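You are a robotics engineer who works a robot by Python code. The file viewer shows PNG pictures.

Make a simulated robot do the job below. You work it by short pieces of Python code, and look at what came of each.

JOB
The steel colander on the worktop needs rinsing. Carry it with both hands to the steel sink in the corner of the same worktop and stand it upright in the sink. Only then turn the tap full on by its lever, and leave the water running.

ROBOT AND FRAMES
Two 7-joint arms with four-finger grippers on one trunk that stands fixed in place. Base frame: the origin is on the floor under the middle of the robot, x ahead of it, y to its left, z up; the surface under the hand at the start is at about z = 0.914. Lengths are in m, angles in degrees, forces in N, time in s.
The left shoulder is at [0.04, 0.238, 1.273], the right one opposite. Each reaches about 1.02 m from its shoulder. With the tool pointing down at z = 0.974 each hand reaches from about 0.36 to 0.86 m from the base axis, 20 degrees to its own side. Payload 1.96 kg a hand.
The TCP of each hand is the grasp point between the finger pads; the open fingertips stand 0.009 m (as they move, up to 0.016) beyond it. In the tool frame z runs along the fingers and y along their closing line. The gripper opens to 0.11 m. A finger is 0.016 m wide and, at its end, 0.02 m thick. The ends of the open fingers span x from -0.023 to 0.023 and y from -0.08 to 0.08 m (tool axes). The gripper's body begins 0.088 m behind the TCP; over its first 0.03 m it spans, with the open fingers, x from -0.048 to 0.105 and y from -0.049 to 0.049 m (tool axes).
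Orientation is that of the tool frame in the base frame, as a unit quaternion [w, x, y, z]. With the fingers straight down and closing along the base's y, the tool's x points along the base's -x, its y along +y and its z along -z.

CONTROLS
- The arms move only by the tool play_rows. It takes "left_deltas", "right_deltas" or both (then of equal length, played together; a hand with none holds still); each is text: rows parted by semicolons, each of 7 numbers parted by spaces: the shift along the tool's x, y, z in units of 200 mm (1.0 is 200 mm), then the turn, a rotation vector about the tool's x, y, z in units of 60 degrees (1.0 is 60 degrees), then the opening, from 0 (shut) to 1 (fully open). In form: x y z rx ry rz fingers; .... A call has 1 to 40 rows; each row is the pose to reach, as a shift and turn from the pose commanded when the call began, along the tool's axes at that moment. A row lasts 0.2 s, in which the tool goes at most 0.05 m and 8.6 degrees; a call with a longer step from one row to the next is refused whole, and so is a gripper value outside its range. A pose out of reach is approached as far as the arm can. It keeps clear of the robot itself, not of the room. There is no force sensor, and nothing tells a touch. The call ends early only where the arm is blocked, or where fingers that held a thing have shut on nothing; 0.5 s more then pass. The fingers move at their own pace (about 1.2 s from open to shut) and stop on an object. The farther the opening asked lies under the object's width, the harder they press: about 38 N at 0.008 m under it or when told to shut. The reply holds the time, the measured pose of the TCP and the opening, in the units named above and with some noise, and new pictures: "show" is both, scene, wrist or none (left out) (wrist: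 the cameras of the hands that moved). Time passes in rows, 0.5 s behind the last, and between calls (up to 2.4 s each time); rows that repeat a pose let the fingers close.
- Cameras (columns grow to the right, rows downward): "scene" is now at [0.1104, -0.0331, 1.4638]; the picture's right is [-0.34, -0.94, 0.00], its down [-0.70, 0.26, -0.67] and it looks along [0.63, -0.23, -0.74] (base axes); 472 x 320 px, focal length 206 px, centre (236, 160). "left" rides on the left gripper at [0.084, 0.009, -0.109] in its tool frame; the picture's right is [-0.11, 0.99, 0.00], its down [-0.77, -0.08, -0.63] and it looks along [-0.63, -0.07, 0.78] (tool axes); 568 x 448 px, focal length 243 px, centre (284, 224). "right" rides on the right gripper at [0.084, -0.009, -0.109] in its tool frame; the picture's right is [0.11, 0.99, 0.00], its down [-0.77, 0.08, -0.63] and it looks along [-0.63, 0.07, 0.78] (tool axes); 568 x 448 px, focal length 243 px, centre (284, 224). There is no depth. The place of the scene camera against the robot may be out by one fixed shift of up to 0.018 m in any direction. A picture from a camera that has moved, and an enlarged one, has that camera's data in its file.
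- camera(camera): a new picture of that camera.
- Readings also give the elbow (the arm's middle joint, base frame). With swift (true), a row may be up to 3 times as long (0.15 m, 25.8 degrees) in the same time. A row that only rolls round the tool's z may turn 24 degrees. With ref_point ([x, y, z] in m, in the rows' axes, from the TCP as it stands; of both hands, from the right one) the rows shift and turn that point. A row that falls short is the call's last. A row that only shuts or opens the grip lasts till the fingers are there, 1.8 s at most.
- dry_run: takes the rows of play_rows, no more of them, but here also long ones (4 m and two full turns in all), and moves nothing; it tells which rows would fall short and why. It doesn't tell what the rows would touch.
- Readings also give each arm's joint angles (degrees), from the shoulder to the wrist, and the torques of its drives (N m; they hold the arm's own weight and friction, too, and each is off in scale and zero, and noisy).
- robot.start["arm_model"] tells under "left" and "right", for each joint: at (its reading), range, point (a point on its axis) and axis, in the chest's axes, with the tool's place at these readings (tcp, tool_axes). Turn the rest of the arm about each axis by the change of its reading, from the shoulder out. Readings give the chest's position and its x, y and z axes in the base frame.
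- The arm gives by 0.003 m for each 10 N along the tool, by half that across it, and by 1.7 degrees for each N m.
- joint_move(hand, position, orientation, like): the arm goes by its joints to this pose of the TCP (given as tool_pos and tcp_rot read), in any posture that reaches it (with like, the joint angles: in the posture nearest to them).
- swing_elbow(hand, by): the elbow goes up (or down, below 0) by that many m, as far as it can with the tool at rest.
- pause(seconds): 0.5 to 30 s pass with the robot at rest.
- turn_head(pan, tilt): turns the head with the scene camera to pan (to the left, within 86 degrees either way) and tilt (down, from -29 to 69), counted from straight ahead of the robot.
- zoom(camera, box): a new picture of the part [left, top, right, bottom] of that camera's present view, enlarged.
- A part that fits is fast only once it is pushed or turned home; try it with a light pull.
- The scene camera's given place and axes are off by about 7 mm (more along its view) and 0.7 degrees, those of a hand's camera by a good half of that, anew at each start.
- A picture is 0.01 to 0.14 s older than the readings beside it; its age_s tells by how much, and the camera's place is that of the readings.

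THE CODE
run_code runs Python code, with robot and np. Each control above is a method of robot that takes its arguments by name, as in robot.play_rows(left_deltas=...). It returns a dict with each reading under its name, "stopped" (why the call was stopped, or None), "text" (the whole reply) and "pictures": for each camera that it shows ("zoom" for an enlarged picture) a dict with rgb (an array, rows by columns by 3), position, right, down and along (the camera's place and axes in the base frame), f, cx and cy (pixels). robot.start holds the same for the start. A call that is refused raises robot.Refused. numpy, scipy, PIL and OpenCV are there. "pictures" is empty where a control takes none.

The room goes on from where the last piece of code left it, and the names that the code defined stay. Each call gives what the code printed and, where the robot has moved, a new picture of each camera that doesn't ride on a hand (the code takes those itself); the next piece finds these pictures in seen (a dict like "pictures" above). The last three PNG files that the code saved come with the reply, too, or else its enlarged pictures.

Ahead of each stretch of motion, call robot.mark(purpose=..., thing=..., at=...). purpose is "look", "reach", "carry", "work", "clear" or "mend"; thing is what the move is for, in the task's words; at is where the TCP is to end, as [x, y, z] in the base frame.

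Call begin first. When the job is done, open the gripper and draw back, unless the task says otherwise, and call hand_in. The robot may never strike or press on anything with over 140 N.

Request:
begin()

```text
The code runs in /workdir/runs/start0.
time: 0.0
left_tool_pos: [0.4426, 0.0469, 1.1726]
left_tcp_rot: [0.0, 0.191, 0.982, -0.001]
left_width: 0.1101
left_joint angles: [105.9, 24.5, -88.0, 118.8, -108.8, 110.1, -143.1]
left_joint torques: [25.15, -0.59, 9.66, -5.06, 0.22, 0.0, 0.0]
left_elbow: [0.4415, 0.3914, 1.3882]
right_tool_pos: [0.2668, -0.6346, 1.1945]
right_tcp_rot: [0.0, 0.0, 1.0, 0.0]
right_width: 0.1103
right_joint angles: [103.3, 10.3, 74.9, 115.9, 33.3, 117.2, 11.9]
right_joint torques: [21.33, -2.6, -11.23, -3.22, 0.04, -0.17, 0.1]
right_elbow: [0.4556, -0.3501, 1.3794]
chest position: [-0.0004, 0.0005, 1.2737]
chest axes: [[1.0, 0.0, 0.0], [0.0, 1.0, 0.0], [0.0, 0.0, 1.0]]
head pan, tilt: [-20.1, 48.0]
at 0 s; pictures: scene
```

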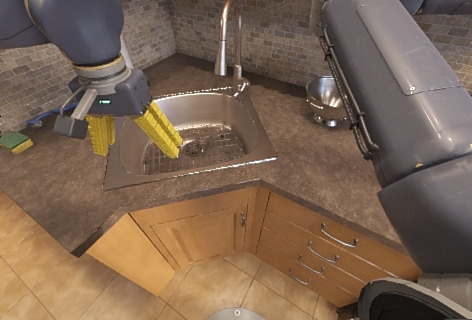

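```python
import numpy as np, json
from PIL import Image
print({k:v for k,v in robot.start.items() if k not in('pictures','text')})
def save(p,n,s=1):
    im=Image.fromarray(np.asarray(p['rgb']).astype(np.uint8))
    if s!=1: im=im.resize((int(im.width*s),int(im.height*s)),Image.BICUBIC)
    im.save(n)
P={}
for c in ['scene','left','right']:
    r=robot.camera(camera=c); p=r['pictures'][c]; P[c+'0']=p
    print(c,{k:v for k,v in p.items() if k!='rgb'})
    save(p,c+'.png',2)
```

```text
{'stopped': None, 'time': 0.0, 'left_tool_pos': [0.4426, 0.0469, 1.1726], 'left_tcp_rot': [0.0, 0.191, 0.982, -0.001], 'left_width': 0.1101, 'left_joint angles': [105.9, 24.5, -88.0, 118.8, -108.8, 110.1, -143.1], 'left_joint torques': [25.15, -0.59, 9.66, -5.06, 0.22, 0.0, 0.0], 'left_elbow': [0.4415, 0.3914, 1.3882], 'right_tool_pos': [0.2668, -0.6346, 1.1945], 'right_tcp_rot': [0.0, 0.0, 1.0, 0.0], 'right_width': 0.1103, 'right_joint angles': [103.3, 10.3, 74.9, 115.9, 33.3, 117.2, 11.9], 'right_joint torques': [21.33, -2.6, -11.23, -3.22, 0.04, -0.17, 0.1], 'right_elbow': [0.4556, -0.3501, 1.3794], 'chest position': [-0.0004, 0.0005, 1.2737], 'chest axes': [[1.0, 0.0, 0.0], [0.0, 1.0, 0.0], [0.0, 0.0, 1.0]], 'head pan, tilt': [-20.1, 48.0], 'arm_model': {'left': {'at': [105.87, 24.52, -88.01, 118.77, -108.78, 110.13, -143.1], 'range': [[-66.0, 170.0], [-23.0, 147.0], [-147.0, 147.0], [2.0, 144.0], [-164.0, 164.0], [-164.0, 164.0], [-172.0, 172.0]], 'point': [[0.04, 0.1611, 0.0], [0.04, 0.2383, 0.0], [0.1562, 0.2934, 0.033], [0.4401, 0.3919, 0.1149], [0.463, 0.2799, 0.1255], [0.4443, 0.0471, 0.1276], [0.4443, 0.047, 0.0726]], 'axis': [[0.0, -1.0, 0.0], [-0.2734, 0.0, 0.9619], [-0.8751, -0.4151, -0.2488], [0.2871, -0.0315, -0.9574], [0.0797, 0.9968, -0.0089], [0.7424, 0.4469, 0.4992],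 [0.0007, 0.0011, 1.0]], 'slides': [False, False, False, False, False, False, False], 'tcp': [0.4442, 0.0469, -0.1003], 'tool_axes': [[-0.9268, 0.3756, 0.0003], [0.3756, 0.9268, -0.0012], [-0.0007, -0.0011, -1.0]]}, 'right': {'at': [103.34, 10.28, 74.91, 115.91, 33.28, 117.22, 11.91], 'range': [[-66.0, 170.0], [-23.0, 147.0], [-147.0, 147.0], [2.0, 144.0], [-164.0, 164.0], [-164.0, 164.0], [-172.0, 172.0]], 'point': [[0.04, -0.1611, 0.0], [0.04, -0.2383, 0.0], [0.1671, -0.262, 0.0301], [0.4561, -0.3487, 0.1075], [0.4128, -0.4531, 0.1276], [0.2673, -0.6345, 0.1493], [0.2673, -0.6345, 0.0943]], 'axis': [[0.0, -1.0, 0.0], [0.2308, 0.0, -0.973], [0.9574, -0.1785, 0.2271], [0.1776, -0.2561, -0.9502], [-0.6232, -0.7765, 0.0928], [0.1788, -0.8473, -0.5001], [0.0, -0.0001, -1.0]], 'slides': [False, False, False, False, False, False, False], 'tcp': [0.2673, -0.6345, -0.0786], 'tool_axes': [[-1.0, 0.0, 0.0], [0.0, 1.0, 0.0], [0.0, -0.0001, -1.0]]}}}
scene {'position': array([ 0.1104, -0.0331,  1.4638]), 'right': array([-0.3444, -0.9388,  0.    ]), 'down': array([-0.6975,  0.2559, -0.6693]), 'along': array([ 0.6284, -0.2305, -0.743 ]), 'f': 205.5, 'cx': 236.0, 'cy': 160.0, 'age_s': 0.044}
left {'position': array([0.3703, 0.0855, 1.2819]), 'right': array([ 0.4716,  0.8818, -0.0018]), 'down': array([ 0.6855, -0.3654,  0.6297]), 'along': array([ 0.5546, -0.2981, -0.7768]), 'f': 242.8, 'cx': 284.0, 'cy': 224.0, 'age_s': 0.035}
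right {'position': array([ 0.1836, -0.6436,  1.3041]), 'right': array([-1.068e-01,  9.943e-01,  6.000e-04]), 'down': array([0.7717, 0.0825, 0.6305]), 'along': array([ 0.6268,  0.068 , -0.7761]), 'f': 242.8, 'cx': 284.0, 'cy': 224.0, 'age_s': 0.023}
at 0 s; pictures: scene.png, left.png, right.png
```

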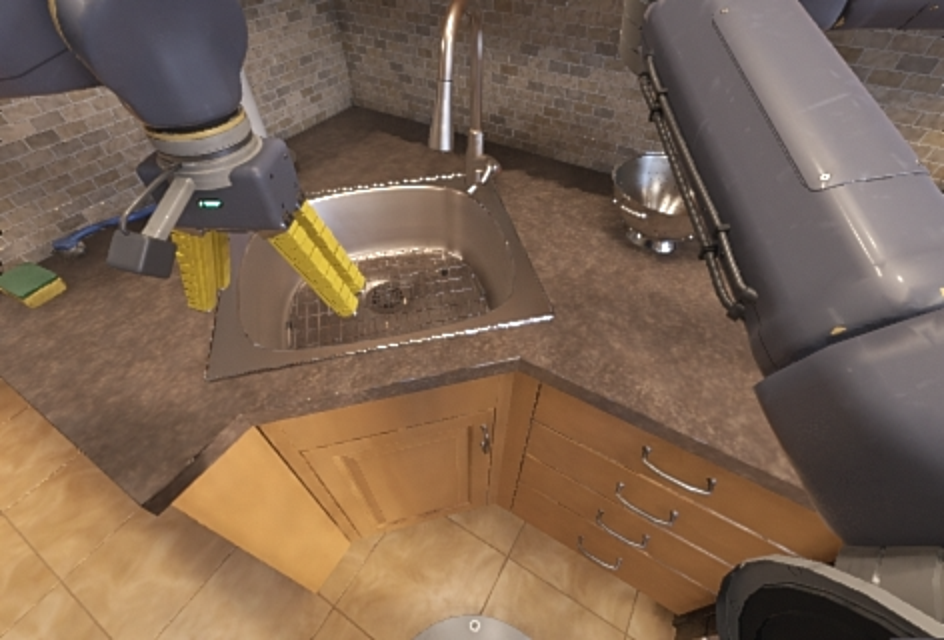

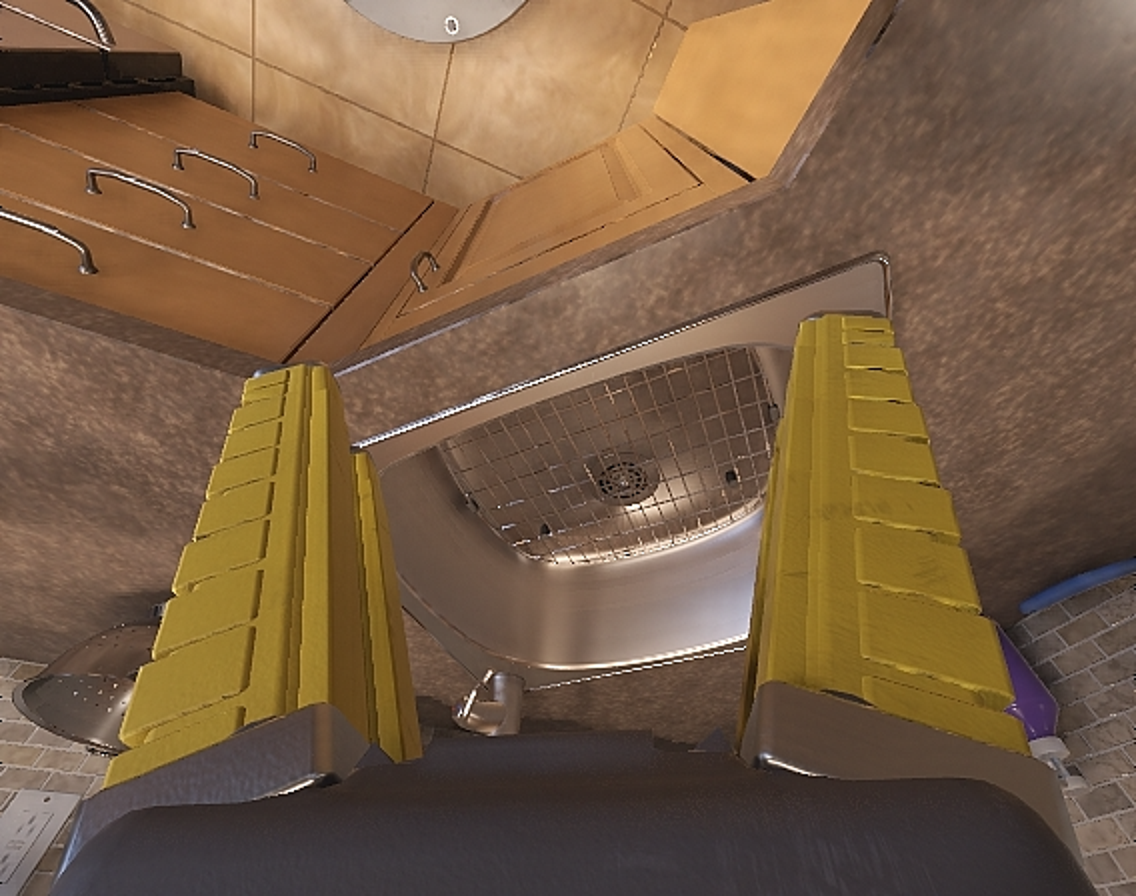

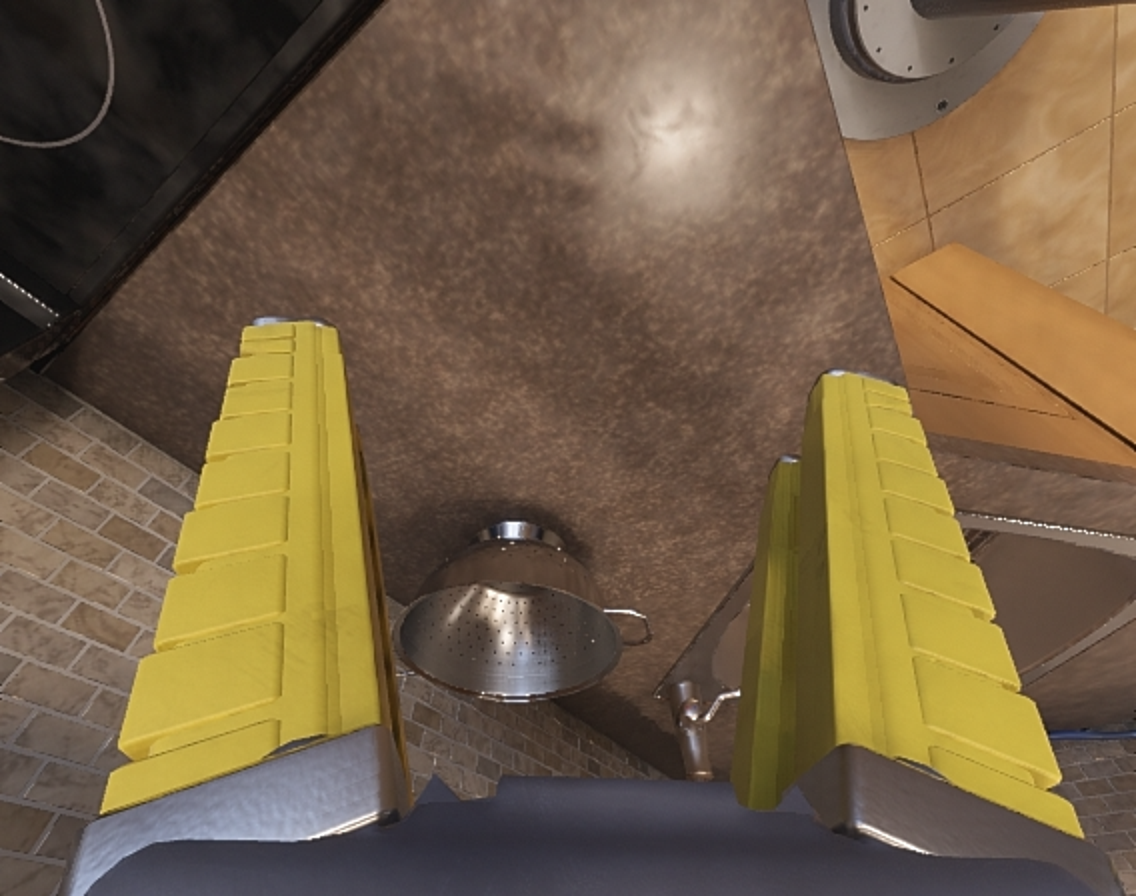

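```python
def Z(c,box,n,rot=False):
    r=robot.zoom(camera=c,box=box); p=r['pictures']['zoom']; P[n]=p
    print(n,p['rgb'].shape,p['f'],p['cx'],p['cy'])
    save(p,n+'.png'); return p
Z('right',[180,240,340,370],'rz_col')
Z('scene',[200,0,280,110],'sz_tap')
Z('scene',[295,65,365,135],'sz_col')
```

```text
rz_col (448, 568, 3) 836.7 366.7 -55.1
sz_tap (320, 472, 3) 597.9 224.4 465.5
sz_col (320, 472, 3) 939.5 -193.7 434.3
at 0 s; pictures: rz_col.png, sz_tap.png, sz_col.png
```

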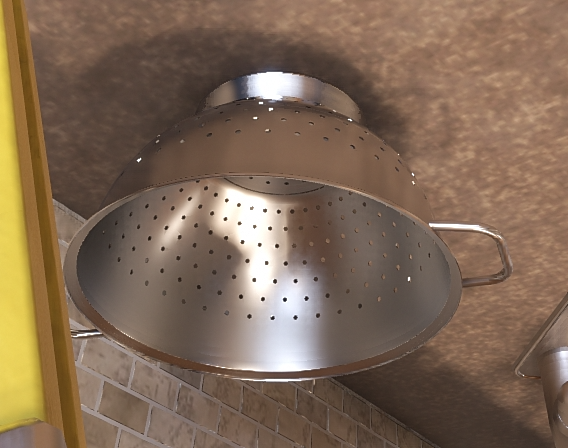

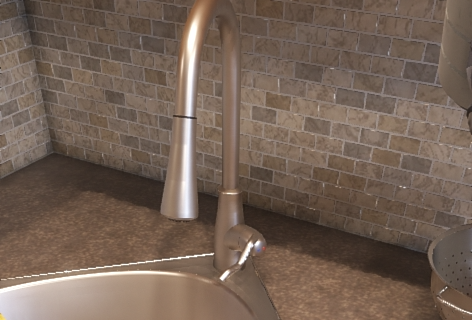

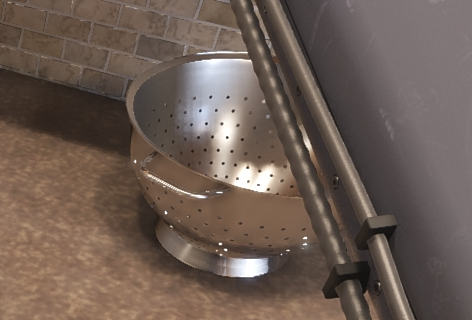

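```python
Z('scene',[220,66,262,104],'sz_lever')
Z('left',[215,325,275,375],'lz_lever')
Z('right',[320,330,380,395],'rz_lever')
```

```text
sz_lever (320, 472, 3) 1730.7 193.9 791.6
lz_lever (448, 568, 3) 2175.3 633.4 -905.0
rz_lever (448, 568, 3) 1673.3 -170.9 -730.6
at 0 s; pictures: sz_lever.png, lz_lever.png, rz_lever.png
```

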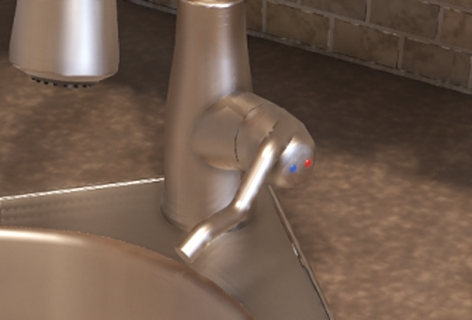

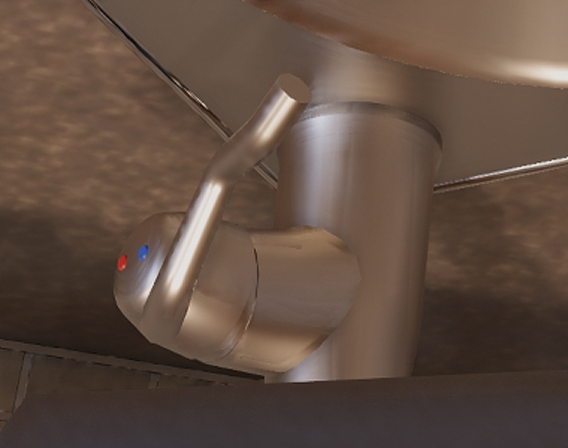

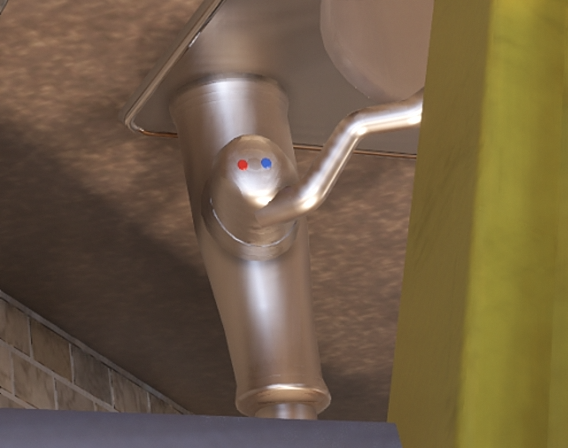

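```python
def ray(p,u,v):
    d=np.array(p['along'])+np.array(p['right'])*(u-p['cx'])/p['f']+np.array(p['down'])*(v-p['cy'])/p['f']
    return np.array(p['position'],float),d/np.linalg.norm(d)
def tri(*obs):
    A=np.zeros((3,3));b=np.zeros(3);R=[]
    for n,u,v in obs:
        o,d=ray(P[n],u,v);M=np.eye(3)-np.outer(d,d);A+=M;b+=M@o;R.append((o,M))
    x=np.linalg.solve(A,b)
    return x.round(4),[round(float(np.linalg.norm(M@(x-o))),4) for o,M in R]
def atz(n,u,v,z):
    o,d=ray(P[n],u,v);return (o+d*(z-o[2])/d[2]).round(4)
def proj(n,X):
    p=P[n] if isinstance(n,str) else n
    X=np.atleast_2d(X)-np.array(p['position']);z=X@np.array(p['along'])
    return np.c_[p['cx']+p['f']*(X@np.array(p['right']))/z,p['cy']+p['f']*(X@np.array(p['down']))/z]
print('red',tri(('sz_lever',308,163),('lz_lever',122,263),('rz_lever',242,164)))
print('blue',tri(('sz_lever',292,168),('lz_lever',144,252),('rz_lever',266,163)))
print('tip',tri(('sz_lever',184,256),('lz_lever',293,87)))
print('knee',tri(('sz_lever',238,213),('lz_lever',221,174),('rz_lever',352,124)))
print('bend',tri(('sz_lever',270,146),('lz_lever',162,322),('rz_lever',300,203)))
print('spout',atz('sz_lever',62,80,1.1))
print('handle L corner',tri(('rz_col',497,233),('sz_col',195,196)),tri(('rz_col',508,273),('sz_col',143,172)))
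print('handle L root',tri(('rz_col',430,226),('sz_col',226,188)),tri(('rz_col',463,283),('sz_col',158,152)))
for n,u,v in [('scene0',103,189.5),('scene0',276.5,159),('sz_lever',270,185)]: print(atz(n,u,v,0.916))
print(atz('left0',443,127,.916), atz('rz_lever',124,125,.916))
```

```text
red (array([ 0.9141, -0.3886,  0.9906]), [0.0074, 0.0044, 0.0036])
blue (array([ 0.912 , -0.3786,  0.9905]), [0.0074, 0.0045, 0.0034])
tip (array([ 0.9065, -0.3202,  0.9554]), [0.0036, 0.0036])
knee (array([ 0.8978, -0.3422,  0.9793]), [0.007, 0.004, 0.0038])
bend (array([ 0.9119, -0.3668,  1.0081]), [0.0045, 0.0028, 0.0047])
spout [ 0.8425 -0.2385  1.1   ]
handle L corner (array([ 0.5892, -0.5278,  1.0474]), [0.0018, 0.0018]) (array([ 0.6341, -0.5116,  1.045 ]), [0.002, 0.002])
handle L root (array([ 0.5961, -0.5638,  1.0416]), [0.0022, 0.0022]) (array([ 0.6502, -0.536 ,  1.0462]), [0.0041, 0.0041])
[0.6008 0.2371 0.916 ]
[ 0.528  -0.3417  0.916 ]
[ 1.0346 -0.4226  0.916 ]
[0.5798 0.2367 0.916 ] [ 1.0414 -0.3994  0.916 ]
at 0 s; pictures: none, as the robot has not moved
```

```python
robot.mark(purpose='look',thing='tap and colander',at=[0.4426,0.0469,1.1726])
r=robot.turn_head(pan=-22,tilt=22); p=r['pictures']['scene']; P['scene1']=p
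print({k:v for k,v in p.items() if k!='rgb'})
save(p,'scene1.png',2.5)
```

```text
{'position': array([ 0.1285, -0.0439,  1.513 ]), 'right': array([-0.3757, -0.9268,  0.    ]), 'down': array([-0.3474,  0.1408, -0.9271]), 'along': array([ 0.8592, -0.3483, -0.3748]), 'f': 205.5, 'cx': 236.0, 'cy': 160.0, 'age_s': 0.046}
at 1 s; pictures: scene, scene1.png
```

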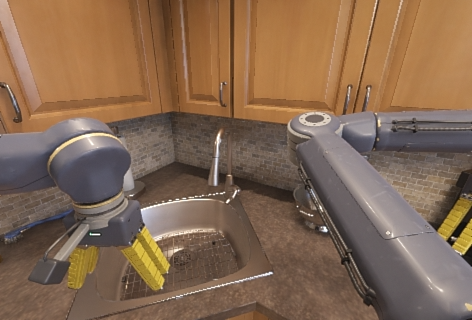

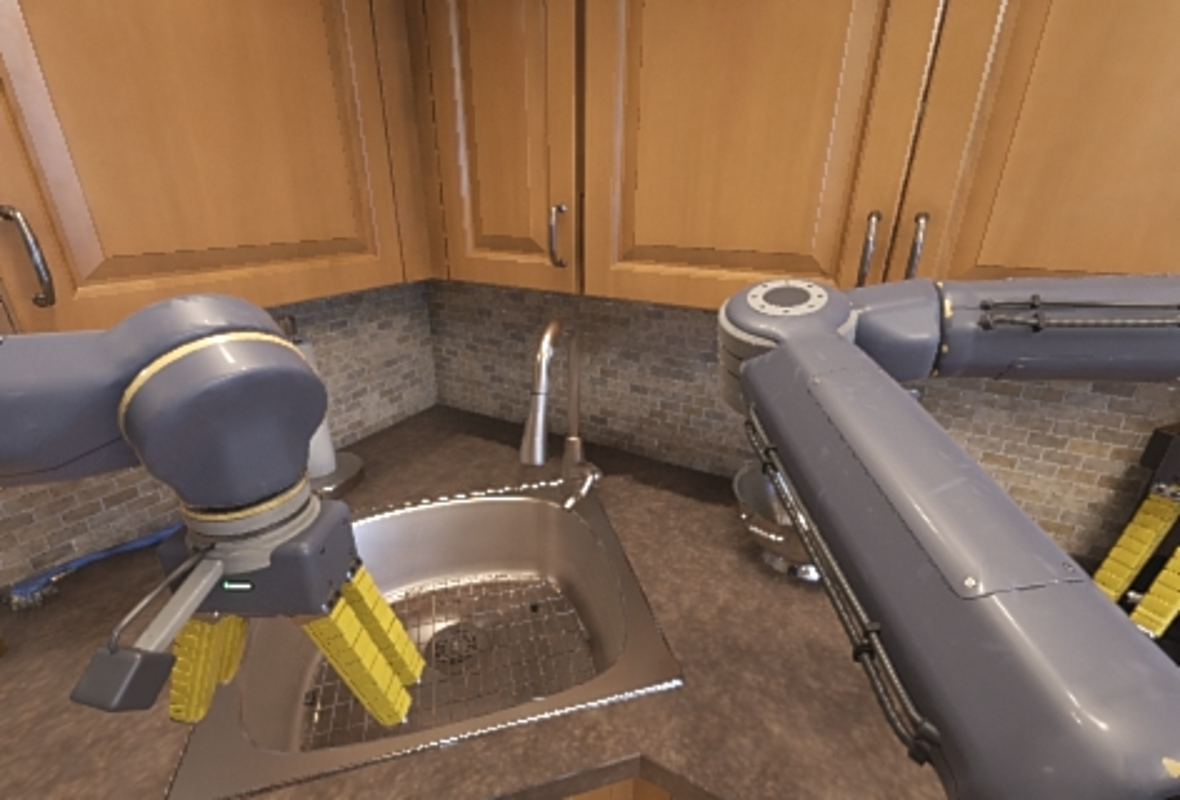

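```python
import cv2
Z('scene',[195,118,255,208],'s1_tap')
Z('scene',[80,185,280,320],'s1_sink')
print('wall corner',atz('scene0',176.5,53,.914),atz('scene1',438/2.5,404/2.5,.914))
print('wall R',atz('scene0',305,86,.914),atz('scene1',730/2.5,478/2.5,.914),atz('right0',15,185,.914),atz('right0',97,235,.914),atz('right0',330,387,.914))
print('wall L',atz('scene1',340/2.5,445/2.5,.914),atz('scene1',0,588/2.5,.914))
print('counter front',atz('scene0',261,180,.914),atz('scene0',400,243,.914),atz('scene0',122,208,.914),atz('scene0',71,252,.914))
def top(n,z,x0=0.2,x1=1.4,y0=-1.0,y1=0.6,s=700):
    xs=np.linspace(x1,x0,int((x1-x0)*s));ys=np.linspace(y1,y0,int((y1-y0)*s))
    X,Y=np.meshgrid(xs,ys,indexing='ij');pts=np.c_[X.ravel(),Y.ravel(),np.full(X.size,z)]
    uv=proj(n,pts).reshape(len(xs),len(ys),2).astype(np.float32)
    im=cv2.remap(np.asarray(P[n]['rgb']).astype(np.uint8),uv[...,0]-.5,uv[...,1]-.5,cv2.INTER_CUBIC)
    for x in np.arange(np.ceil(x0*10)/10,x1,0.1):
        r=int((x1-x)*s);cv2.line(im,(0,r),(im.shape[1],r),(0,200,0),1);cv2.putText(im,'%.1f'%x,(0,r),0,0.45,(255,255,255))
    for y in np.arange(np.ceil(y0*10)/10,y1,0.1):
        c=int((y1-y)*s);cv2.line(im,(c,0),(c,im.shape[0]),(0,200,0),1);cv2.putText(im,'%.1f'%y,(c,12),0,0.45,(255,255,255))
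    return im
Image.fromarray(top('scene0',.916)).save('t0.png')
```

```text
s1_tap (320, 472, 3) 730.7 275.1 149.3
s1_sink (320, 472, 3) 485.0 368.2 -57.6
wall corner [ 1.6313 -0.1612  0.914 ] [ 1.6458 -0.1584  0.914 ]
wall R [ 0.9471 -0.7317  0.914 ] [ 0.9465 -0.7172  0.914 ] [ 0.4596 -1.1087  0.914 ] [ 0.5716 -1.0056  0.914 ] [ 1.4275 -0.2988  0.914 ]
wall L [1.4573 0.1072 0.914 ] [1.1045 0.6    0.914 ]
counter front [ 0.4632 -0.2507  0.914 ] [ 0.1494 -0.5086  0.914 ] [0.5118 0.1809 0.914 ] [0.4229 0.3032 0.914 ]
at 1 s; pictures: s1_tap.png, s1_sink.png, t0.png
```

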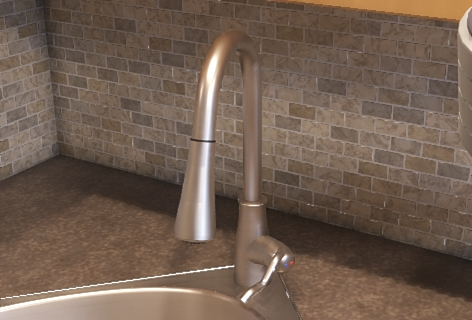

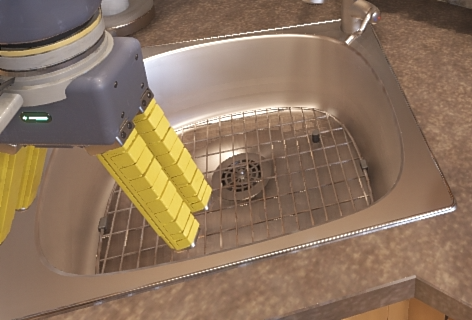

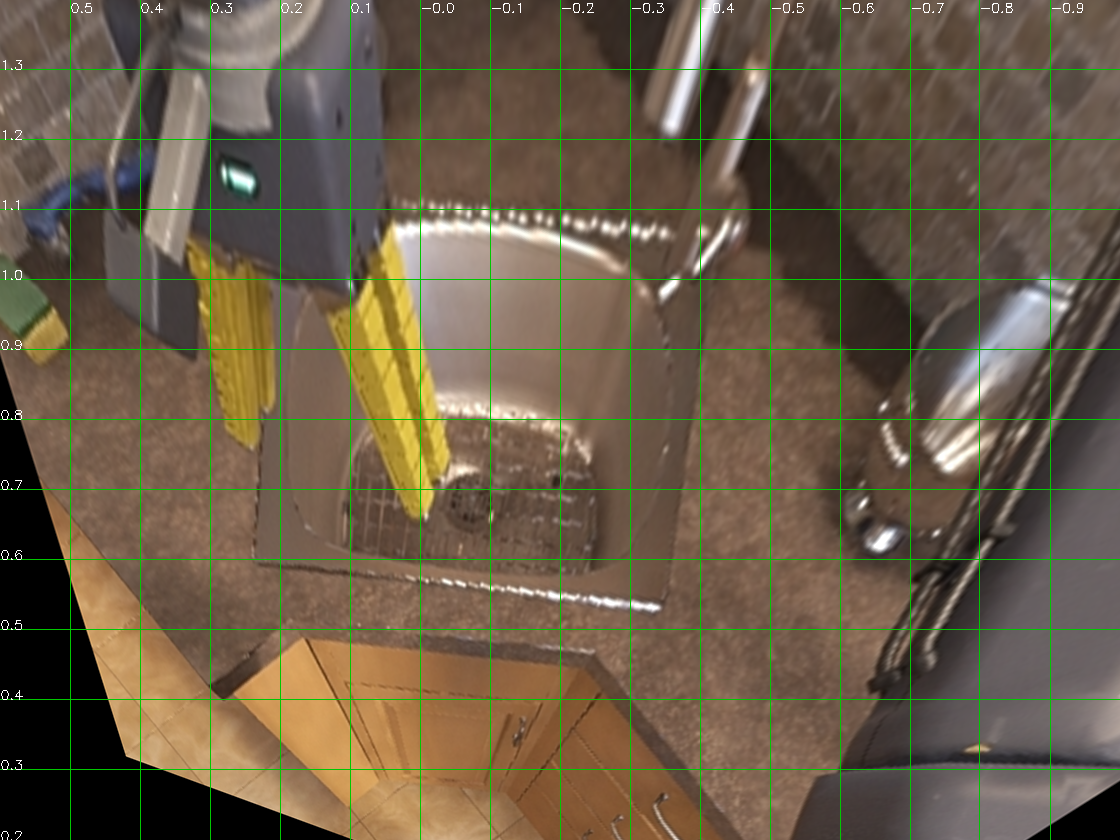

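```python
Z('left',[210,160,400,300],'lz_sink')
Z('left',[0,290,110,390],'lz_col')
Z('right',[285,290,340,335],'rz_hl')
```

```text
lz_sink (448, 568, 3) 725.8 221.2 206.1
lz_col (448, 568, 3) 1087.7 1272.3 -295.7
rz_hl (448, 568, 3) 2417.0 0.3 -657.1
at 1 s; pictures: lz_sink.png, lz_col.png, rz_hl.png
```

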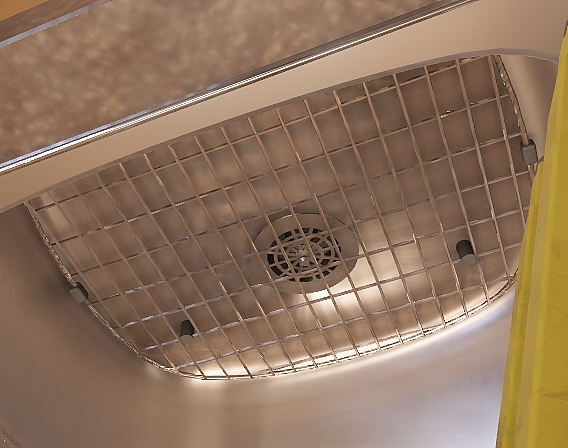

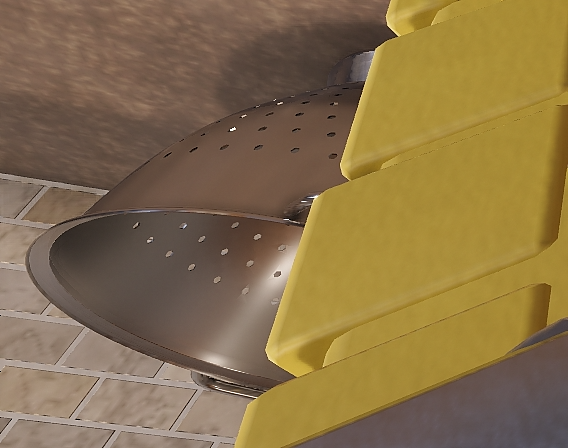

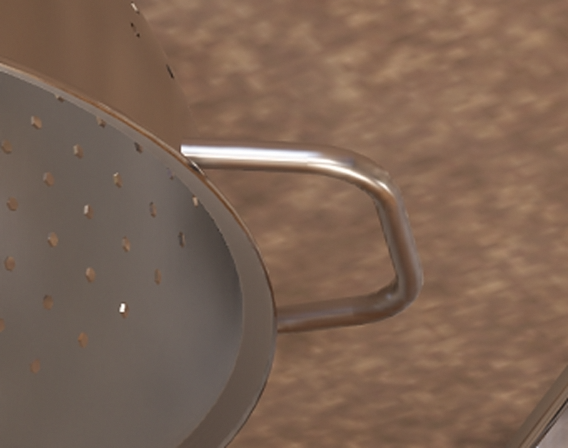

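```python
from scipy.optimize import least_squares
from scipy.spatial.transform import Rotation as Ro
def camof(n):
    return 'S' if n[0]=='s' else ('L' if n[0]=='l' else 'R')
CAL={'S':np.zeros(6),'L':np.zeros(6),'R':np.zeros(6)}
def cor(n,cal=None):
    p=P[n];c=(cal or CAL)[camof(n)]
    B=np.c_[p['right'],p['down'],p['along']]
    B2=B@Ro.from_rotvec(c[3:]).as_matrix()
    return dict(p,position=np.array(p['position'])+B@c[:3],right=B2[:,0],down=B2[:,1],along=B2[:,2])
PTS={'red':[('sz_lever',308,163),('lz_lever',122,263),('rz_lever',242,164),('s1_tap',292,262)],
'blue':[('sz_lever',292,168),('lz_lever',144,252),('rz_lever',266,163)],
'tip':[('sz_lever',184,256),('lz_lever',293,87),('s1_tap',243,301)],
'knee':[('sz_lever',238,213),('lz_lever',221,174),('rz_lever',352,124)],
'drain':[('s1_sink',241,176),('lz_sink',303,257)],
'foot':[('s1_sink',316,137),('lz_sink',187,333)],
'bumpR':[('s1_sink',363,165),('lz_sink',79,293)],
'bumpL':[('s1_sink',103,226),('lz_sink',529,153)],
'cFL':[('scene0',103,189.5),('left0',444,126)],
'cFR':[('scene0',276.5,159),('s1_sink',456,209)],
'cntR':[('scene0',260.5,179.5),('s1_sink',415,276)],
'cntL':[('scene0',122,208),('left0',395,93.5)],
}
ZP={'cFL':.917,'cFR':.917,'cntR':.914,'cntL':.914}
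RIM=[('rz_col',u,v) for u,v in [(64,268),(88,222),(150,187),(260,173),(350,186),(430,227),(463,285),(440,331),(370,370),(280,381),(180,369),(100,331)]]+\
 [('lz_col',u,v) for u,v in [(26,262),(50,228),(100,213),(170,208),(250,214),(60,308),(120,343),(190,370)]]+\
 [('sz_col',u,v) for u,v in [(126,102),(140,74),(180,57),(230,52),(140,137),(190,171),(250,191)]]
def circ(c,R,n=360):
    t=np.linspace(0,2*np.pi,n);return np.c_[c[0]+R*np.cos(t),c[1]+R*np.sin(t),np.full(n,c[2])]
def dpoly(uv,q):
    a=uv[:-1];b=uv[1:];d=b-a;t=np.clip(((q-a)*d).sum(1)/((d*d).sum(1)+1e-12),0,1);e=np.linalg.norm(a+d*t[:,None]-q,axis=1);return e.min()
names=list(PTS)
def unpack(x):
    cal={k:x[6*i:6*i+6] for i,k in enumerate('SLR')};return cal,x[18:22],{n:x[22+3*i:25+3*i] for i,n in enumerate(names)}
def res(x):
    cal,rim,X=unpack(x);r=[]
    r+=list(cal['S'][:3]/.010)+list(cal['S'][3:]/np.radians(.5))
    for k in 'LR': r+=list(cal[k][:3]/.003)+list(cal[k][3:]/np.radians(.3))
    C={}
    for n in names:
        for im,u,v in PTS[n]:
            p=C.setdefault(im,cor(im,cal));r+=list((proj(p,X[n])[0]-[u,v])/p['f']/0.002)
        if n in ZP:r.append((X[n][2]-ZP[n])/.002)
    for im,u,v in RIM:
        p=C.setdefault(im,cor(im,cal));r.append(dpoly(proj(p,circ(rim[:3],rim[3])),np.array([u,v]))/p['f']/0.002)
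    return np.array(r)
x0=np.r_[np.zeros(18),.66,-.66,1.05,.115,np.concatenate([tri(*PTS[n])[0] if n not in ZP else atz(*PTS[n][0],ZP[n]) for n in names])]
s=least_squares(res,x0,x_scale=.01);cal,rim,X=unpack(s.x)
print(s.cost,{k:(v[:3].round(4),np.degrees(v[3:]).round(2)) for k,v in cal.items()});print(rim)
for n in X:print(n,X[n].round(4))
CAL=cal
def atzc(n,u,v,z):
    o,d=ray(cor(n),u,v);return (o+d*(z-o[2])/d[2]).round(4)
def tric(*obs):
    A=np.zeros((3,3));b=np.zeros(3);R=[]
    for n,u,v in obs:
        o,d=ray(cor(n),u,v);M=np.eye(3)-np.outer(d,d);A+=M;b+=M@o;R.append((o,M))
    x=np.linalg.solve(A,b)
    return x.round(4),[round(float(np.linalg.norm(M@(x-o))),4) for o,M in R]
print(tric(('rz_hl',380,185),('sz_col',195,196)),tric(('rz_hl',403,295),('sz_col',143,172)))
for u,v in [(190,157),(310,160),(380,185),(395,215),(410,275),(385,308),(280,320)]: print(atzc('rz_hl',u,v,rim[2]-.006))
print('R handle',atzc('rz_col',100,333,rim[2]-.006),atzc('rz_col',72,334,rim[2]-.006),atzc('lz_col',197,378,rim[2]-.006),atzc('lz_col',255,394,rim[2]-.006))
print('foot',[atzc('rz_col',u,v,.914) for u,v in [(206,100),(240,77),(280,71),(330,82),(360,110)]])
```

```text
18.873990541874072 {'S': (array([-0.0051,  0.0037, -0.0046]), array([-0.43,  0.03, -0.8 ])), 'L': (array([ 0.0004,  0.0019, -0.0031]), array([ 0.37,  0.06, -0.21])), 'R': (array([-0.0009, -0.0001, -0.0011]), array([ 0.12, -0.02,  0.17]))}
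[ 0.67228261 -0.65462967  1.04149671  0.12013206]
red [ 0.9195 -0.3865  0.9847]
blue [ 0.9171 -0.3762  0.9845]
tip [ 0.8852 -0.3032  0.9637]
knee [ 0.9026 -0.3396  0.9735]
drain [ 0.8457 -0.0752  0.7463]
foot [ 0.8921 -0.2361  0.7443]
bumpR [ 0.7753 -0.2968  0.7577]
bumpL [0.8113 0.1535 0.7616]
cFL [0.5767 0.24   0.9188]
cFR [ 0.521  -0.3339  0.9169]
cntR [ 0.4609 -0.2422  0.9137]
cntL [0.5009 0.1876 0.9122]
(array([ 0.5946, -0.5265,  1.0425]), [0.0008, 0.0008]) (array([ 0.6419, -0.5114,  1.0381]), [0.0006, 0.0006])
[ 0.6011 -0.5625  1.0355]
[ 0.5998 -0.5387  1.0355]
[ 0.6071 -0.5232  1.0355]
[ 0.6175 -0.5179  1.0355]
[ 0.6395 -0.5101  1.0355]
[ 0.6529 -0.5127  1.0355]
[ 0.66   -0.5339  1.0355]
R handle [ 0.7464 -0.7624  1.0355] [ 0.7496 -0.7809  1.0355] [ 0.6999 -0.8059  1.0355] [ 0.7307 -0.7996  1.0355]
foot [array([ 0.6492, -0.7089,  0.914 ]), array([ 0.6227, -0.6853,  0.914 ]), array([ 0.6138, -0.6581,  0.914 ]), array([ 0.6215, -0.6232,  0.914 ]), array([ 0.6489, -0.5996,  0.914 ])]
at 1 s; pictures: none, as the robot has not moved
```

```python
print('spout tip',tric(('sz_lever',62,78),('s1_tap',195,240)),'ring',tric(('sz_tap',184,117),('s1_tap',203.5,140.5)))
print('collar',tric(('sz_tap',230.5,191),('s1_tap',252,203),('rz_lever',283,402)))
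print('base',atzc('rz_lever',230,105,.918),atzc('lz_lever',360,140,.918),atzc('sz_lever',208,208,.918))
out=[atzc('s1_sink',u,v,.917) for u,v in [(36,235),(45,265),(80,276),(150,266),(250,243),(330,221),(380,202),(401,170),(398,130),(380,85),(355,52),(325,37),(280,34),(220,42),(160,56),(45,170)]]
print(np.array(out)[:,:2])
out2=[atzc('left0',u/2,v/2,.917) for u,v in [(385,470),(440,440),(560,388),(680,355),(750,344),(790,350),(400,575),(440,620),(500,658),(560,668),(650,657),(745,633)]]
print(np.array(out2)[:,:2])
print('grid',np.array([atzc('lz_sink',u,v,.76) for u,v in [(28,205),(79,293),(145,358),(195,378),(300,368),(420,335),(500,298),(529,153),(495,57)]])[:,:2])
W=np.array([atzc('scene0',176.5,53,.914),atzc('scene0',305,86,.914),atzc('right0',15,185,.914),atzc('right0',97,235,.914),atzc('rz_col',52,199,.914),atzc('rz_col',330,377,.914),atzc('rz_col',440,447,.914),atzc('lz_col',0,173,.914),atzc('lz_col',107,190,.914)])
print(W[:,:2])
AM=robot.start['arm_model'];CH=np.array([0,0,1.2735])
def fk(h,q,allp=False):
    m=AM[h];R=np.eye(3);t=np.zeros(3);pts=[]
    for i in range(7):
        p=np.array(m['point'][i]);a=np.array(m['axis'][i]);a=a/np.linalg.norm(a)
        pts.append(R@p+t+CH)
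        Ri=Ro.from_rotvec(a*np.radians(q[i]-m['at'][i])).as_matrix()
        t=t+R@(p-Ri@p);R=R@Ri
    T=R@np.array(m['tcp'])+t+CH;M=R@np.array(m['tool_axes']).T
    return (T,M,pts) if allp else (T,M)
for e in [2,5,10,15,20,25,30,40]:
    q=np.array(AM['left']['at']);q[3]=e;T,M,pts=fk('left',q,True);print(e,np.linalg.norm(pts[5]-pts[1]).round(4))
```

```text
spout tip (array([ 0.842 , -0.2292,  1.0929]), [0.001, 0.001]) ring (array([ 0.8612, -0.2475,  1.2064]), [0.0015, 0.0015])
collar (array([ 0.9999, -0.3583,  1.046 ]), [0.0006, 0.0023, 0.0029])
base [ 1.0077 -0.3557  0.918 ] [ 1.0002 -0.3582  0.918 ] [ 1.0023 -0.3592  0.918 ]
[[ 0.6854  0.1929]
 [ 0.6365  0.1745]
 [ 0.6063  0.1332]
 [ 0.589   0.0559]
 [ 0.5746 -0.0622]
 [ 0.5671 -0.1669]
 [ 0.5696 -0.2409]
 [ 0.6087 -0.2919]
 [ 0.6843 -0.3222]
 [ 0.8001 -0.3391]
 [ 0.9149 -0.3317]
 [ 0.9898 -0.2898]
 [ 1.0358 -0.2011]
 [ 1.0504 -0.0755]
 [ 1.042   0.0431]
 [ 0.7995  0.2025]]
[[ 0.5689 -0.2299]
 [ 0.5639 -0.1572]
 [ 0.5666 -0.0275]
 [ 0.5853  0.0773]
 [ 0.6027  0.132 ]
 [ 0.6237  0.1601]
 [ 0.7104 -0.3299]
 [ 0.8132 -0.347 ]
 [ 0.9361 -0.3299]
 [ 1.0036 -0.265 ]
 [ 1.0365 -0.1313]
 [ 1.0368  0.0106]]
grid [[ 0.656  -0.2703]
 [ 0.7735 -0.2951]
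 [ 0.8925 -0.2891]
 [ 0.9492 -0.2569]
 [ 0.9887 -0.1434]
 [ 0.998  -0.0061]
 [ 0.9815  0.0848]
 [ 0.8135  0.1535]
 [ 0.708   0.1513]]
[[ 1.5851 -0.1398]
 [ 0.9398 -0.716 ]
 [ 0.4566 -1.1093]
 [ 0.5687 -1.0065]
 [ 0.7816 -0.8326]
 [ 1.0717 -0.5885]
 [ 1.2392 -0.4467]
 [ 0.5898 -1.0005]
 [ 0.6364 -0.9605]]
2 0.787
5 0.7881
10 0.7888
15 0.788
20 0.7857
25 0.7819
30 0.7767
40 0.7619
at 1 s; pictures: none, as the robot has not moved
```

```python
def U(v): v=np.array(v,float);return v/np.linalg.norm(v)
def hv(az,pitch=0):
    a,p=np.radians([az,pitch]);return np.array([np.cos(a)*np.cos(p),np.sin(a)*np.cos(p),-np.sin(p)])
def q2M(q): return Ro.from_quat([q[1],q[2],q[3],q[0]]).as_matrix()
def M2q(M): x,y,z,w=Ro.from_matrix(M).as_quat();return [float(w),float(x),float(y),float(z)]
def frame(z,x):
    z=U(z);x=U(x-z*(z@x));return np.c_[x,np.cross(z,x),z]
def ik(h,T,M,q0,w=1e-4,elb=None):
    rg=np.array(AM[h]['range']);q0=np.clip(q0,rg[:,0]+3.1,rg[:,1]-3.1)
    def f(q):
        t,m,pts=fk(h,q,True);r=np.r_[(t-T)*10,Ro.from_matrix(M.T@m).as_rotvec()*2,(q-q0)*w]
        if elb is not None:r=np.r_[r,(pts[3]-elb)*.1]
        return r
    s=least_squares(f,q0,bounds=(rg[:,0]+3,rg[:,1]-3));t,m,pts=fk(h,s.x,True)
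    return s.x.round(1),round(float(np.linalg.norm(s.fun[:6])/10),4),pts[3].round(3),pts[5].round(3)
C0=np.array([.672,-.655,1.041]);AZ=108.5
ML=frame(hv(-61,29),hv(AZ+90));TL=C0+hv(AZ)*.146+[0,0,-.006]
AR=-118
yR=U(hv(AR)*np.cos(np.radians(12))-np.array([0,0,1])*np.sin(np.radians(12)))  # outward wall normal
dn=U(-hv(AR)*np.sin(np.radians(12))-np.array([0,0,1])*np.cos(np.radians(12)))
zR=dn*np.cos(np.radians(25))+hv(AR+90)*np.sin(np.radians(25))
MR=frame(zR,hv(AR-90));TR=C0+hv(AR)*.115+dn*.012
print(TL,ML.T.round(2),TR,MR.T.round(2))
qL0=np.array(AM['left']['at']);qR0=np.array(AM['right']['at'])
C1=np.array([.815,-.16,.887])
for d in [np.zeros(3),np.array([.66,-.4,1.09])-C0,np.array([.69,-.14,1.09])-C0,C1-C0]:
    print('L',ik('left',TL+d,ML,qL0));print('R',ik('right',TR+d,MR,qR0));print('Rout',ik('right',TR+d,MR,np.array([90,60,-90,60,-90,90,-90.]),elb=np.array([.1,-.7,1.3])))
def rows(T0,M0,poses,g):
    out=[]
    for i,(T,M) in enumerate(poses):
        d=M0.T@(T-T0)/.2;r=np.degrees(Ro.from_matrix(M0.T@M).as_rotvec())/60
        out.append(' '.join('%.5f'%v for v in np.r_[d,r,g[i] if np.ndim(g) else g]))
    return '; '.join(out)
st=robot.start
CMD={h:(np.array(st[h+'_tool_pos']),q2M(st[h+'_tcp_rot'])) for h in('left','right')}
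r=robot.dry_run(left_deltas=rows(*CMD['left'],[(TL-ML[:,2]*.08,ML),(TL,ML)],.5),right_deltas=rows(*CMD['right'],[(TR-MR[:,2]*.07,MR),(TR,MR)],.5));print(r)
```

```text
[ 0.62567352 -0.51654475  1.035     ] [[-0.89 -0.44 -0.08]
 [-0.16  0.47 -0.87]
 [ 0.42 -0.76 -0.48]] [ 0.61918207 -0.75433607  1.02926223] [[-0.76  0.5  -0.41]
 [ 0.46  0.86  0.21]
 [ 0.46 -0.03 -0.89]]
L (array([  73.4,  -20. ,  -90. ,   59.1, -148.2,   29. ,  -63. ]), 0.0593, array([0.428, 0.056, 1.158]), array([ 0.521, -0.275,  1.13 ]))
R (array([88.3, 18.4, 94.8, 66.2, 87.3, 98.1, 92.9]), 0.0, array([ 0.449, -0.409,  1.258]), array([ 0.514, -0.747,  1.231]))
Rout (array([ 116. ,   73. , -135.6,   70. ,  -90.1,   52.4, -169. ]), 0.011, array([ 0.186, -0.655,  1.319]), array([ 0.51 , -0.733,  1.229]))
L (array([  59.1,    1.1,  -62.1,   95.3, -158.9,   67.7,  -94.7]), 0.0, array([0.428, 0.218, 1.059]), array([ 0.517, -0.087,  1.195]))
R (array([ 79.2, -14.6,  75.5, 106.9,  80.6, 125.7,  82.4]), 0.0, array([ 0.47 , -0.158,  1.2  ]), array([ 0.502, -0.492,  1.28 ]))
Rout (array([  99.6,   73.3, -101. ,  106.9, -127.8,   78. , -133.9]), 0.0, array([ 0.197, -0.653,  1.294]), array([ 0.502, -0.492,  1.28 ]))
L (array([  56.7,   31.8,  -54.9,  108.9, -132.3,   60.3, -108.2]), 0.0, array([0.377, 0.448, 1.075]), array([0.547, 0.173, 1.195]))
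R (array([126.6, -20. , 144. , 108.8,  81.1,  58.2, 107.8]), 0.0582, array([ 0.395, -0.105,  1.504]), array([ 0.551, -0.318,  1.282]))
Rout (array([  95.2,   46.3,  -96.1,  113.7, -142.2,   93.6, -106.6]), 0.0, array([ 0.369, -0.535,  1.3  ]), array([ 0.532, -0.232,  1.28 ]))
L (array([  52. ,   18. ,  -59.9,   66. , -103.8,   40.2, -147.2]), 0.0, array([0.389, 0.347, 1.022]), array([0.672, 0.153, 0.992]))
R (array([ 99.5, -20. , 144. ,  79.5,  96.3,  32.8, 125.1]), 0.0031, array([ 0.461, -0.105,  1.316]), array([ 0.659, -0.256,  1.078]))
Rout (array([  76.8,   35.4,  -97.8,   80. , -141.9,   67.3, -110.3]), 0.0001, array([ 0.409, -0.468,  1.182]), array([ 0.657, -0.252,  1.077]))
{'stopped': None, 'text': 'left hand would fall short: row 1, 2 (row 1: the arm would meet the other arm; short by 0.031 m and 4.0 degrees; no clear posture reaches the last pose from here)', 'left hand would fall short': 'row 1, 2 (row 1: the arm would meet the other arm; short by 0.031 m and 4.0 degrees; no clear posture reaches the last pose from here)', 'pictures': {}}
at 1 s; pictures: scene
```

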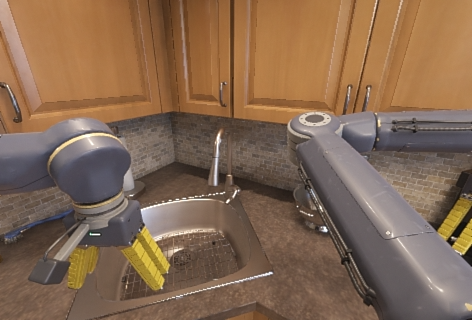

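```python
# bowl profile from silhouettes: for each ray, radius vs height envelope
zs=np.arange(1.035,.93,-.01);env=[]
for n,u,v in [('rz_col',108,208),('rz_col',122,180),('rz_col',140,158),('rz_col',205,112),('rz_col',360,125),('rz_col',410,176),('rz_col',432,222),('lz_col',82,216),('lz_col',165,148),('lz_col',240,109)]:
    env.append([np.linalg.norm(atzc(n,u,v,z)[:2]-C0[:2]) for z in zs])
print(np.c_[zs,np.min(env,0)].round(4).tolist())
rng=np.random.default_rng(0)
def allik(h,T,M,elb,n=14):
    rg=np.array(AM[h]['range']);S=[]
    for i in range(n):
        q0=rng.uniform(rg[:,0],rg[:,1]);q0[:4]=[90,50,-90,80]
        q,e,E,Wr=ik(h,T,M,q0,w=1e-6,elb=elb)
        if e<.001 and not any(np.abs(q-s[0]).max()<8 for s in S):S.append((q,E))
    return S
def rgrip(AR,tilt,lean,flip=False,C=C0,depth=.012):
    dn=U(-hv(AR)*np.sin(np.radians(tilt))-np.array([0,0,1])*np.cos(np.radians(tilt)))
    z=dn*np.cos(np.radians(lean))+hv(AR+90)*np.sin(np.radians(lean))
    return C+hv(AR)*.115+dn*depth,frame(z,hv(AR+(90 if flip else -90)))
for flip in(False,True):
    T,M=rgrip(-120,14,25,flip)
    for d,e in [(np.zeros(3),[.15,-.66,1.25]),(np.array([.69,-.14,1.09])-C0,[.37,-.53,1.25]),(C1-C0,[.4,-.47,1.18])]:
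        print(flip,d.round(2))
        for s in allik('right',T+d,M,np.array(e)):print('   ',s)
for pitch in(25,30,35,40):
  for sl in(.05,.06,.07,.08,.1):
    M=frame(hv(-70,pitch),hv(AZ+90));print(pitch,sl,ik('left',TL+hv(110)*sl,M,np.array([73,-15,-90,60,-148,29,-63.]),w=1e-5))
```

```text
[[1.035, 0.1138], [1.025, 0.1081], [1.015, 0.1046], [1.005, 0.1034], [0.995, 0.1011], [0.985, 0.0968], [0.975, 0.0934], [0.965, 0.0858], [0.955, 0.0768], [0.945, 0.0689], [0.935, 0.0623]]
False [0. 0. 0.]
    (array([ 44.5,  40.9,  26.2,  67.5, 161. , 126.6, 132.8]), array([ 0.289, -0.539,  1.063]))
    (array([  40.2,   63.7,  -12.9,   67.5, -144.4,   96.3,  169. ]), array([ 0.195, -0.632,  1.14 ]))
    (array([ 77. ,  76.3, -79.4,  67.5, 110.5, -69.1,  42. ]), array([ 0.174, -0.661,  1.249]))
False [0.02 0.52 0.05]
    (array([  54. ,   31.9,  -36. ,  114.9,  161. ,  150.1, -162.4]), array([ 0.368, -0.455,  1.068]))
    (array([  85. ,   46.6,  -82.4,  114.9, -150.4,  103.2, -111.2]), array([ 0.367, -0.537,  1.249]))
    (array([  85. ,   46.6,  -82.4,  114.9,   94. , -103.2,  133.3]), array([ 0.367, -0.537,  1.249]))
False [ 0.14  0.5  -0.15]
    (array([ 76. ,  36. , -96.9,  81.5,  73.3, -67. , 110. ]), array([ 0.405, -0.472,  1.179]))
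    (array([  76. ,   36. ,  -96.9,   81.5, -143.4,   67. , -106.7]), array([ 0.405, -0.472,  1.179]))
    (array([  39. ,   13.7,  -18. ,   81.5,  161. ,  106.8, -165.9]), array([ 0.337, -0.333,  0.957]))
True [0. 0. 0.]
    (array([  77. ,   76.3,  -79.4,   67.5,  110.5,  -69.1, -138. ]), array([ 0.174, -0.661,  1.249]))
    (array([  77.1,   76.3,  -79.4,   67.5, -107.4,   69.1,    4. ]), array([ 0.174, -0.661,  1.249]))
True [0.02 0.52 0.05]
    (array([  85. ,   46.6,  -82.4,  114.9,   94. , -103.2,  -46.7]), array([ 0.367, -0.537,  1.249]))
    (array([  85. ,   46.6,  -82.4,  114.9, -150.4,  103.1,   68.8]), array([ 0.367, -0.537,  1.249]))
    (array([ 54. ,  31.9, -36. , 114.9, 161. , 150.1,  17.6]), array([ 0.368, -0.455,  1.068]))
True [ 0.14  0.5  -0.15]
    (array([ 76. ,  36. , -96.9,  81.5,  73.3, -67. , -70. ]), array([ 0.405, -0.472,  1.179]))
    (array([ 39. ,  13.7, -18. ,  81.5, 161. , 106.8,  14.1]), array([ 0.337, -0.333,  0.957]))
    (array([  76. ,   36. ,  -96.9,   81.5, -143.4,   67. ,   73.3]), array([ 0.405, -0.472,  1.179]))
25 0.05 (array([  73.9,  -20. ,  -90. ,   56.5, -129.4,   25.3,  -78. ]), 0.0048, array([0.429, 0.056, 1.161]), array([ 0.536, -0.27 ,  1.13 ]))
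25 0.06 (array([  75.9,  -19.2,  -93.2,   58.2, -130. ,   24.2,  -72.7]), 0.0, array([0.434, 0.062, 1.172]), array([ 0.535, -0.266,  1.131]))
25 0.07 (array([  75.8,  -17.5,  -93.1,   61.3, -133.5,   25.2,  -69.7]), 0.0, array([0.439, 0.073, 1.171]), array([ 0.531, -0.257,  1.131]))
25 0.08 (array([  75.6,  -15.9,  -92.8,   64.3, -136.5,   26.3,  -67.6]), 0.0, array([0.443, 0.085, 1.168]), array([ 0.528, -0.247,  1.131]))
25 0.1 (array([  74.9,  -12.9,  -91.9,   69.7, -141.4,   28.8,  -64.8]), 0.0, array([0.449, 0.108, 1.162]), array([ 0.521, -0.228,  1.131]))
30 0.05 (array([  75.5,  -20. ,  -90. ,   57.1, -126.5,   30.5,  -81.8]), 0.0116, array([0.432, 0.056, 1.172]), array([ 0.537, -0.271,  1.145]))
30 0.06 (array([  75.8,  -20. ,  -90. ,   57.3, -126.4,   31.9,  -82.2]), 0.0026, array([0.432, 0.056, 1.174]), array([ 0.537, -0.272,  1.148]))
30 0.07 (array([  77.1,  -18.8,  -92. ,   59.6, -127.1,   31.4,  -78.6]), 0.0, array([0.438, 0.064, 1.181]), array([ 0.534, -0.265,  1.149]))
30 0.08 (array([  77.6,  -17.2,  -92.8,   62.7, -129.4,   31.6,  -75.2]), 0.0, array([0.443, 0.076, 1.183]), array([ 0.531, -0.256,  1.149]))
30 0.1 (array([  78. ,  -14.1,  -93.5,   68.3, -133.8,   32.6,  -70.1]), 0.0, array([0.451, 0.098, 1.184]), array([ 0.524, -0.237,  1.149]))
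35 0.05 (array([  77. ,  -20. ,  -90. ,   57.4, -124.3,   35.2,  -84.8]), 0.0195, array([0.434, 0.056, 1.182]), array([ 0.538, -0.272,  1.158]))
35 0.06 (array([  77.3,  -20. ,  -90. ,   57.7, -124.3,   36.7,  -85.2]), 0.0107, array([0.435, 0.056, 1.185]), array([ 0.538, -0.273,  1.161]))
35 0.07 (array([  77.7,  -20. ,  -90. ,   57.9, -124.2,   38.3,  -85.7]), 0.0021, array([0.435, 0.056, 1.187]), array([ 0.537, -0.273,  1.165]))
35 0.08 (array([  78.4,  -18.7,  -91.1,   60.4, -125. ,   38.4,  -83.2]), 0.0, array([0.44 , 0.065, 1.191]), array([ 0.534, -0.266,  1.166]))
35 0.1 (array([  79.5,  -15.6,  -93. ,   66.3, -127.9,   38.2,  -77.4]), 0.0, array([0.45 , 0.088, 1.196]), array([ 0.528, -0.247,  1.166]))
40 0.05 (array([  78.3,  -20. ,  -90. ,   57.7, -122.6,   39.5,  -87.3]), 0.0281, array([0.436, 0.056, 1.191]), array([ 0.539, -0.273,  1.17 ]))
40 0.06 (array([  78.6,  -20. ,  -90. ,   57.9, -122.6,   41.1,  -87.8]), 0.0197, array([0.437, 0.056, 1.194]), array([ 0.539, -0.273,  1.173]))
40 0.07 (array([  79. ,  -20. ,  -90. ,   58.1, -122.5,   42.7,  -88.2]), 0.0113, array([0.437, 0.056, 1.196]), array([ 0.538, -0.273,  1.177]))
40 0.08 (array([  79.4,  -20. ,  -90. ,   58.3, -122.5,   44.4,  -88.7]), 0.003, array([0.438, 0.056, 1.199]), array([ 0.538, -0.274,  1.18 ]))
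40 0.1 (array([  80.5,  -17.3,  -91.6,   63.5, -124.1,   44.7,  -84.5]), 0.0, array([0.447, 0.075, 1.204]), array([ 0.532, -0.259,  1.182]))
at 1 s; pictures: none, as the robot has not moved
```

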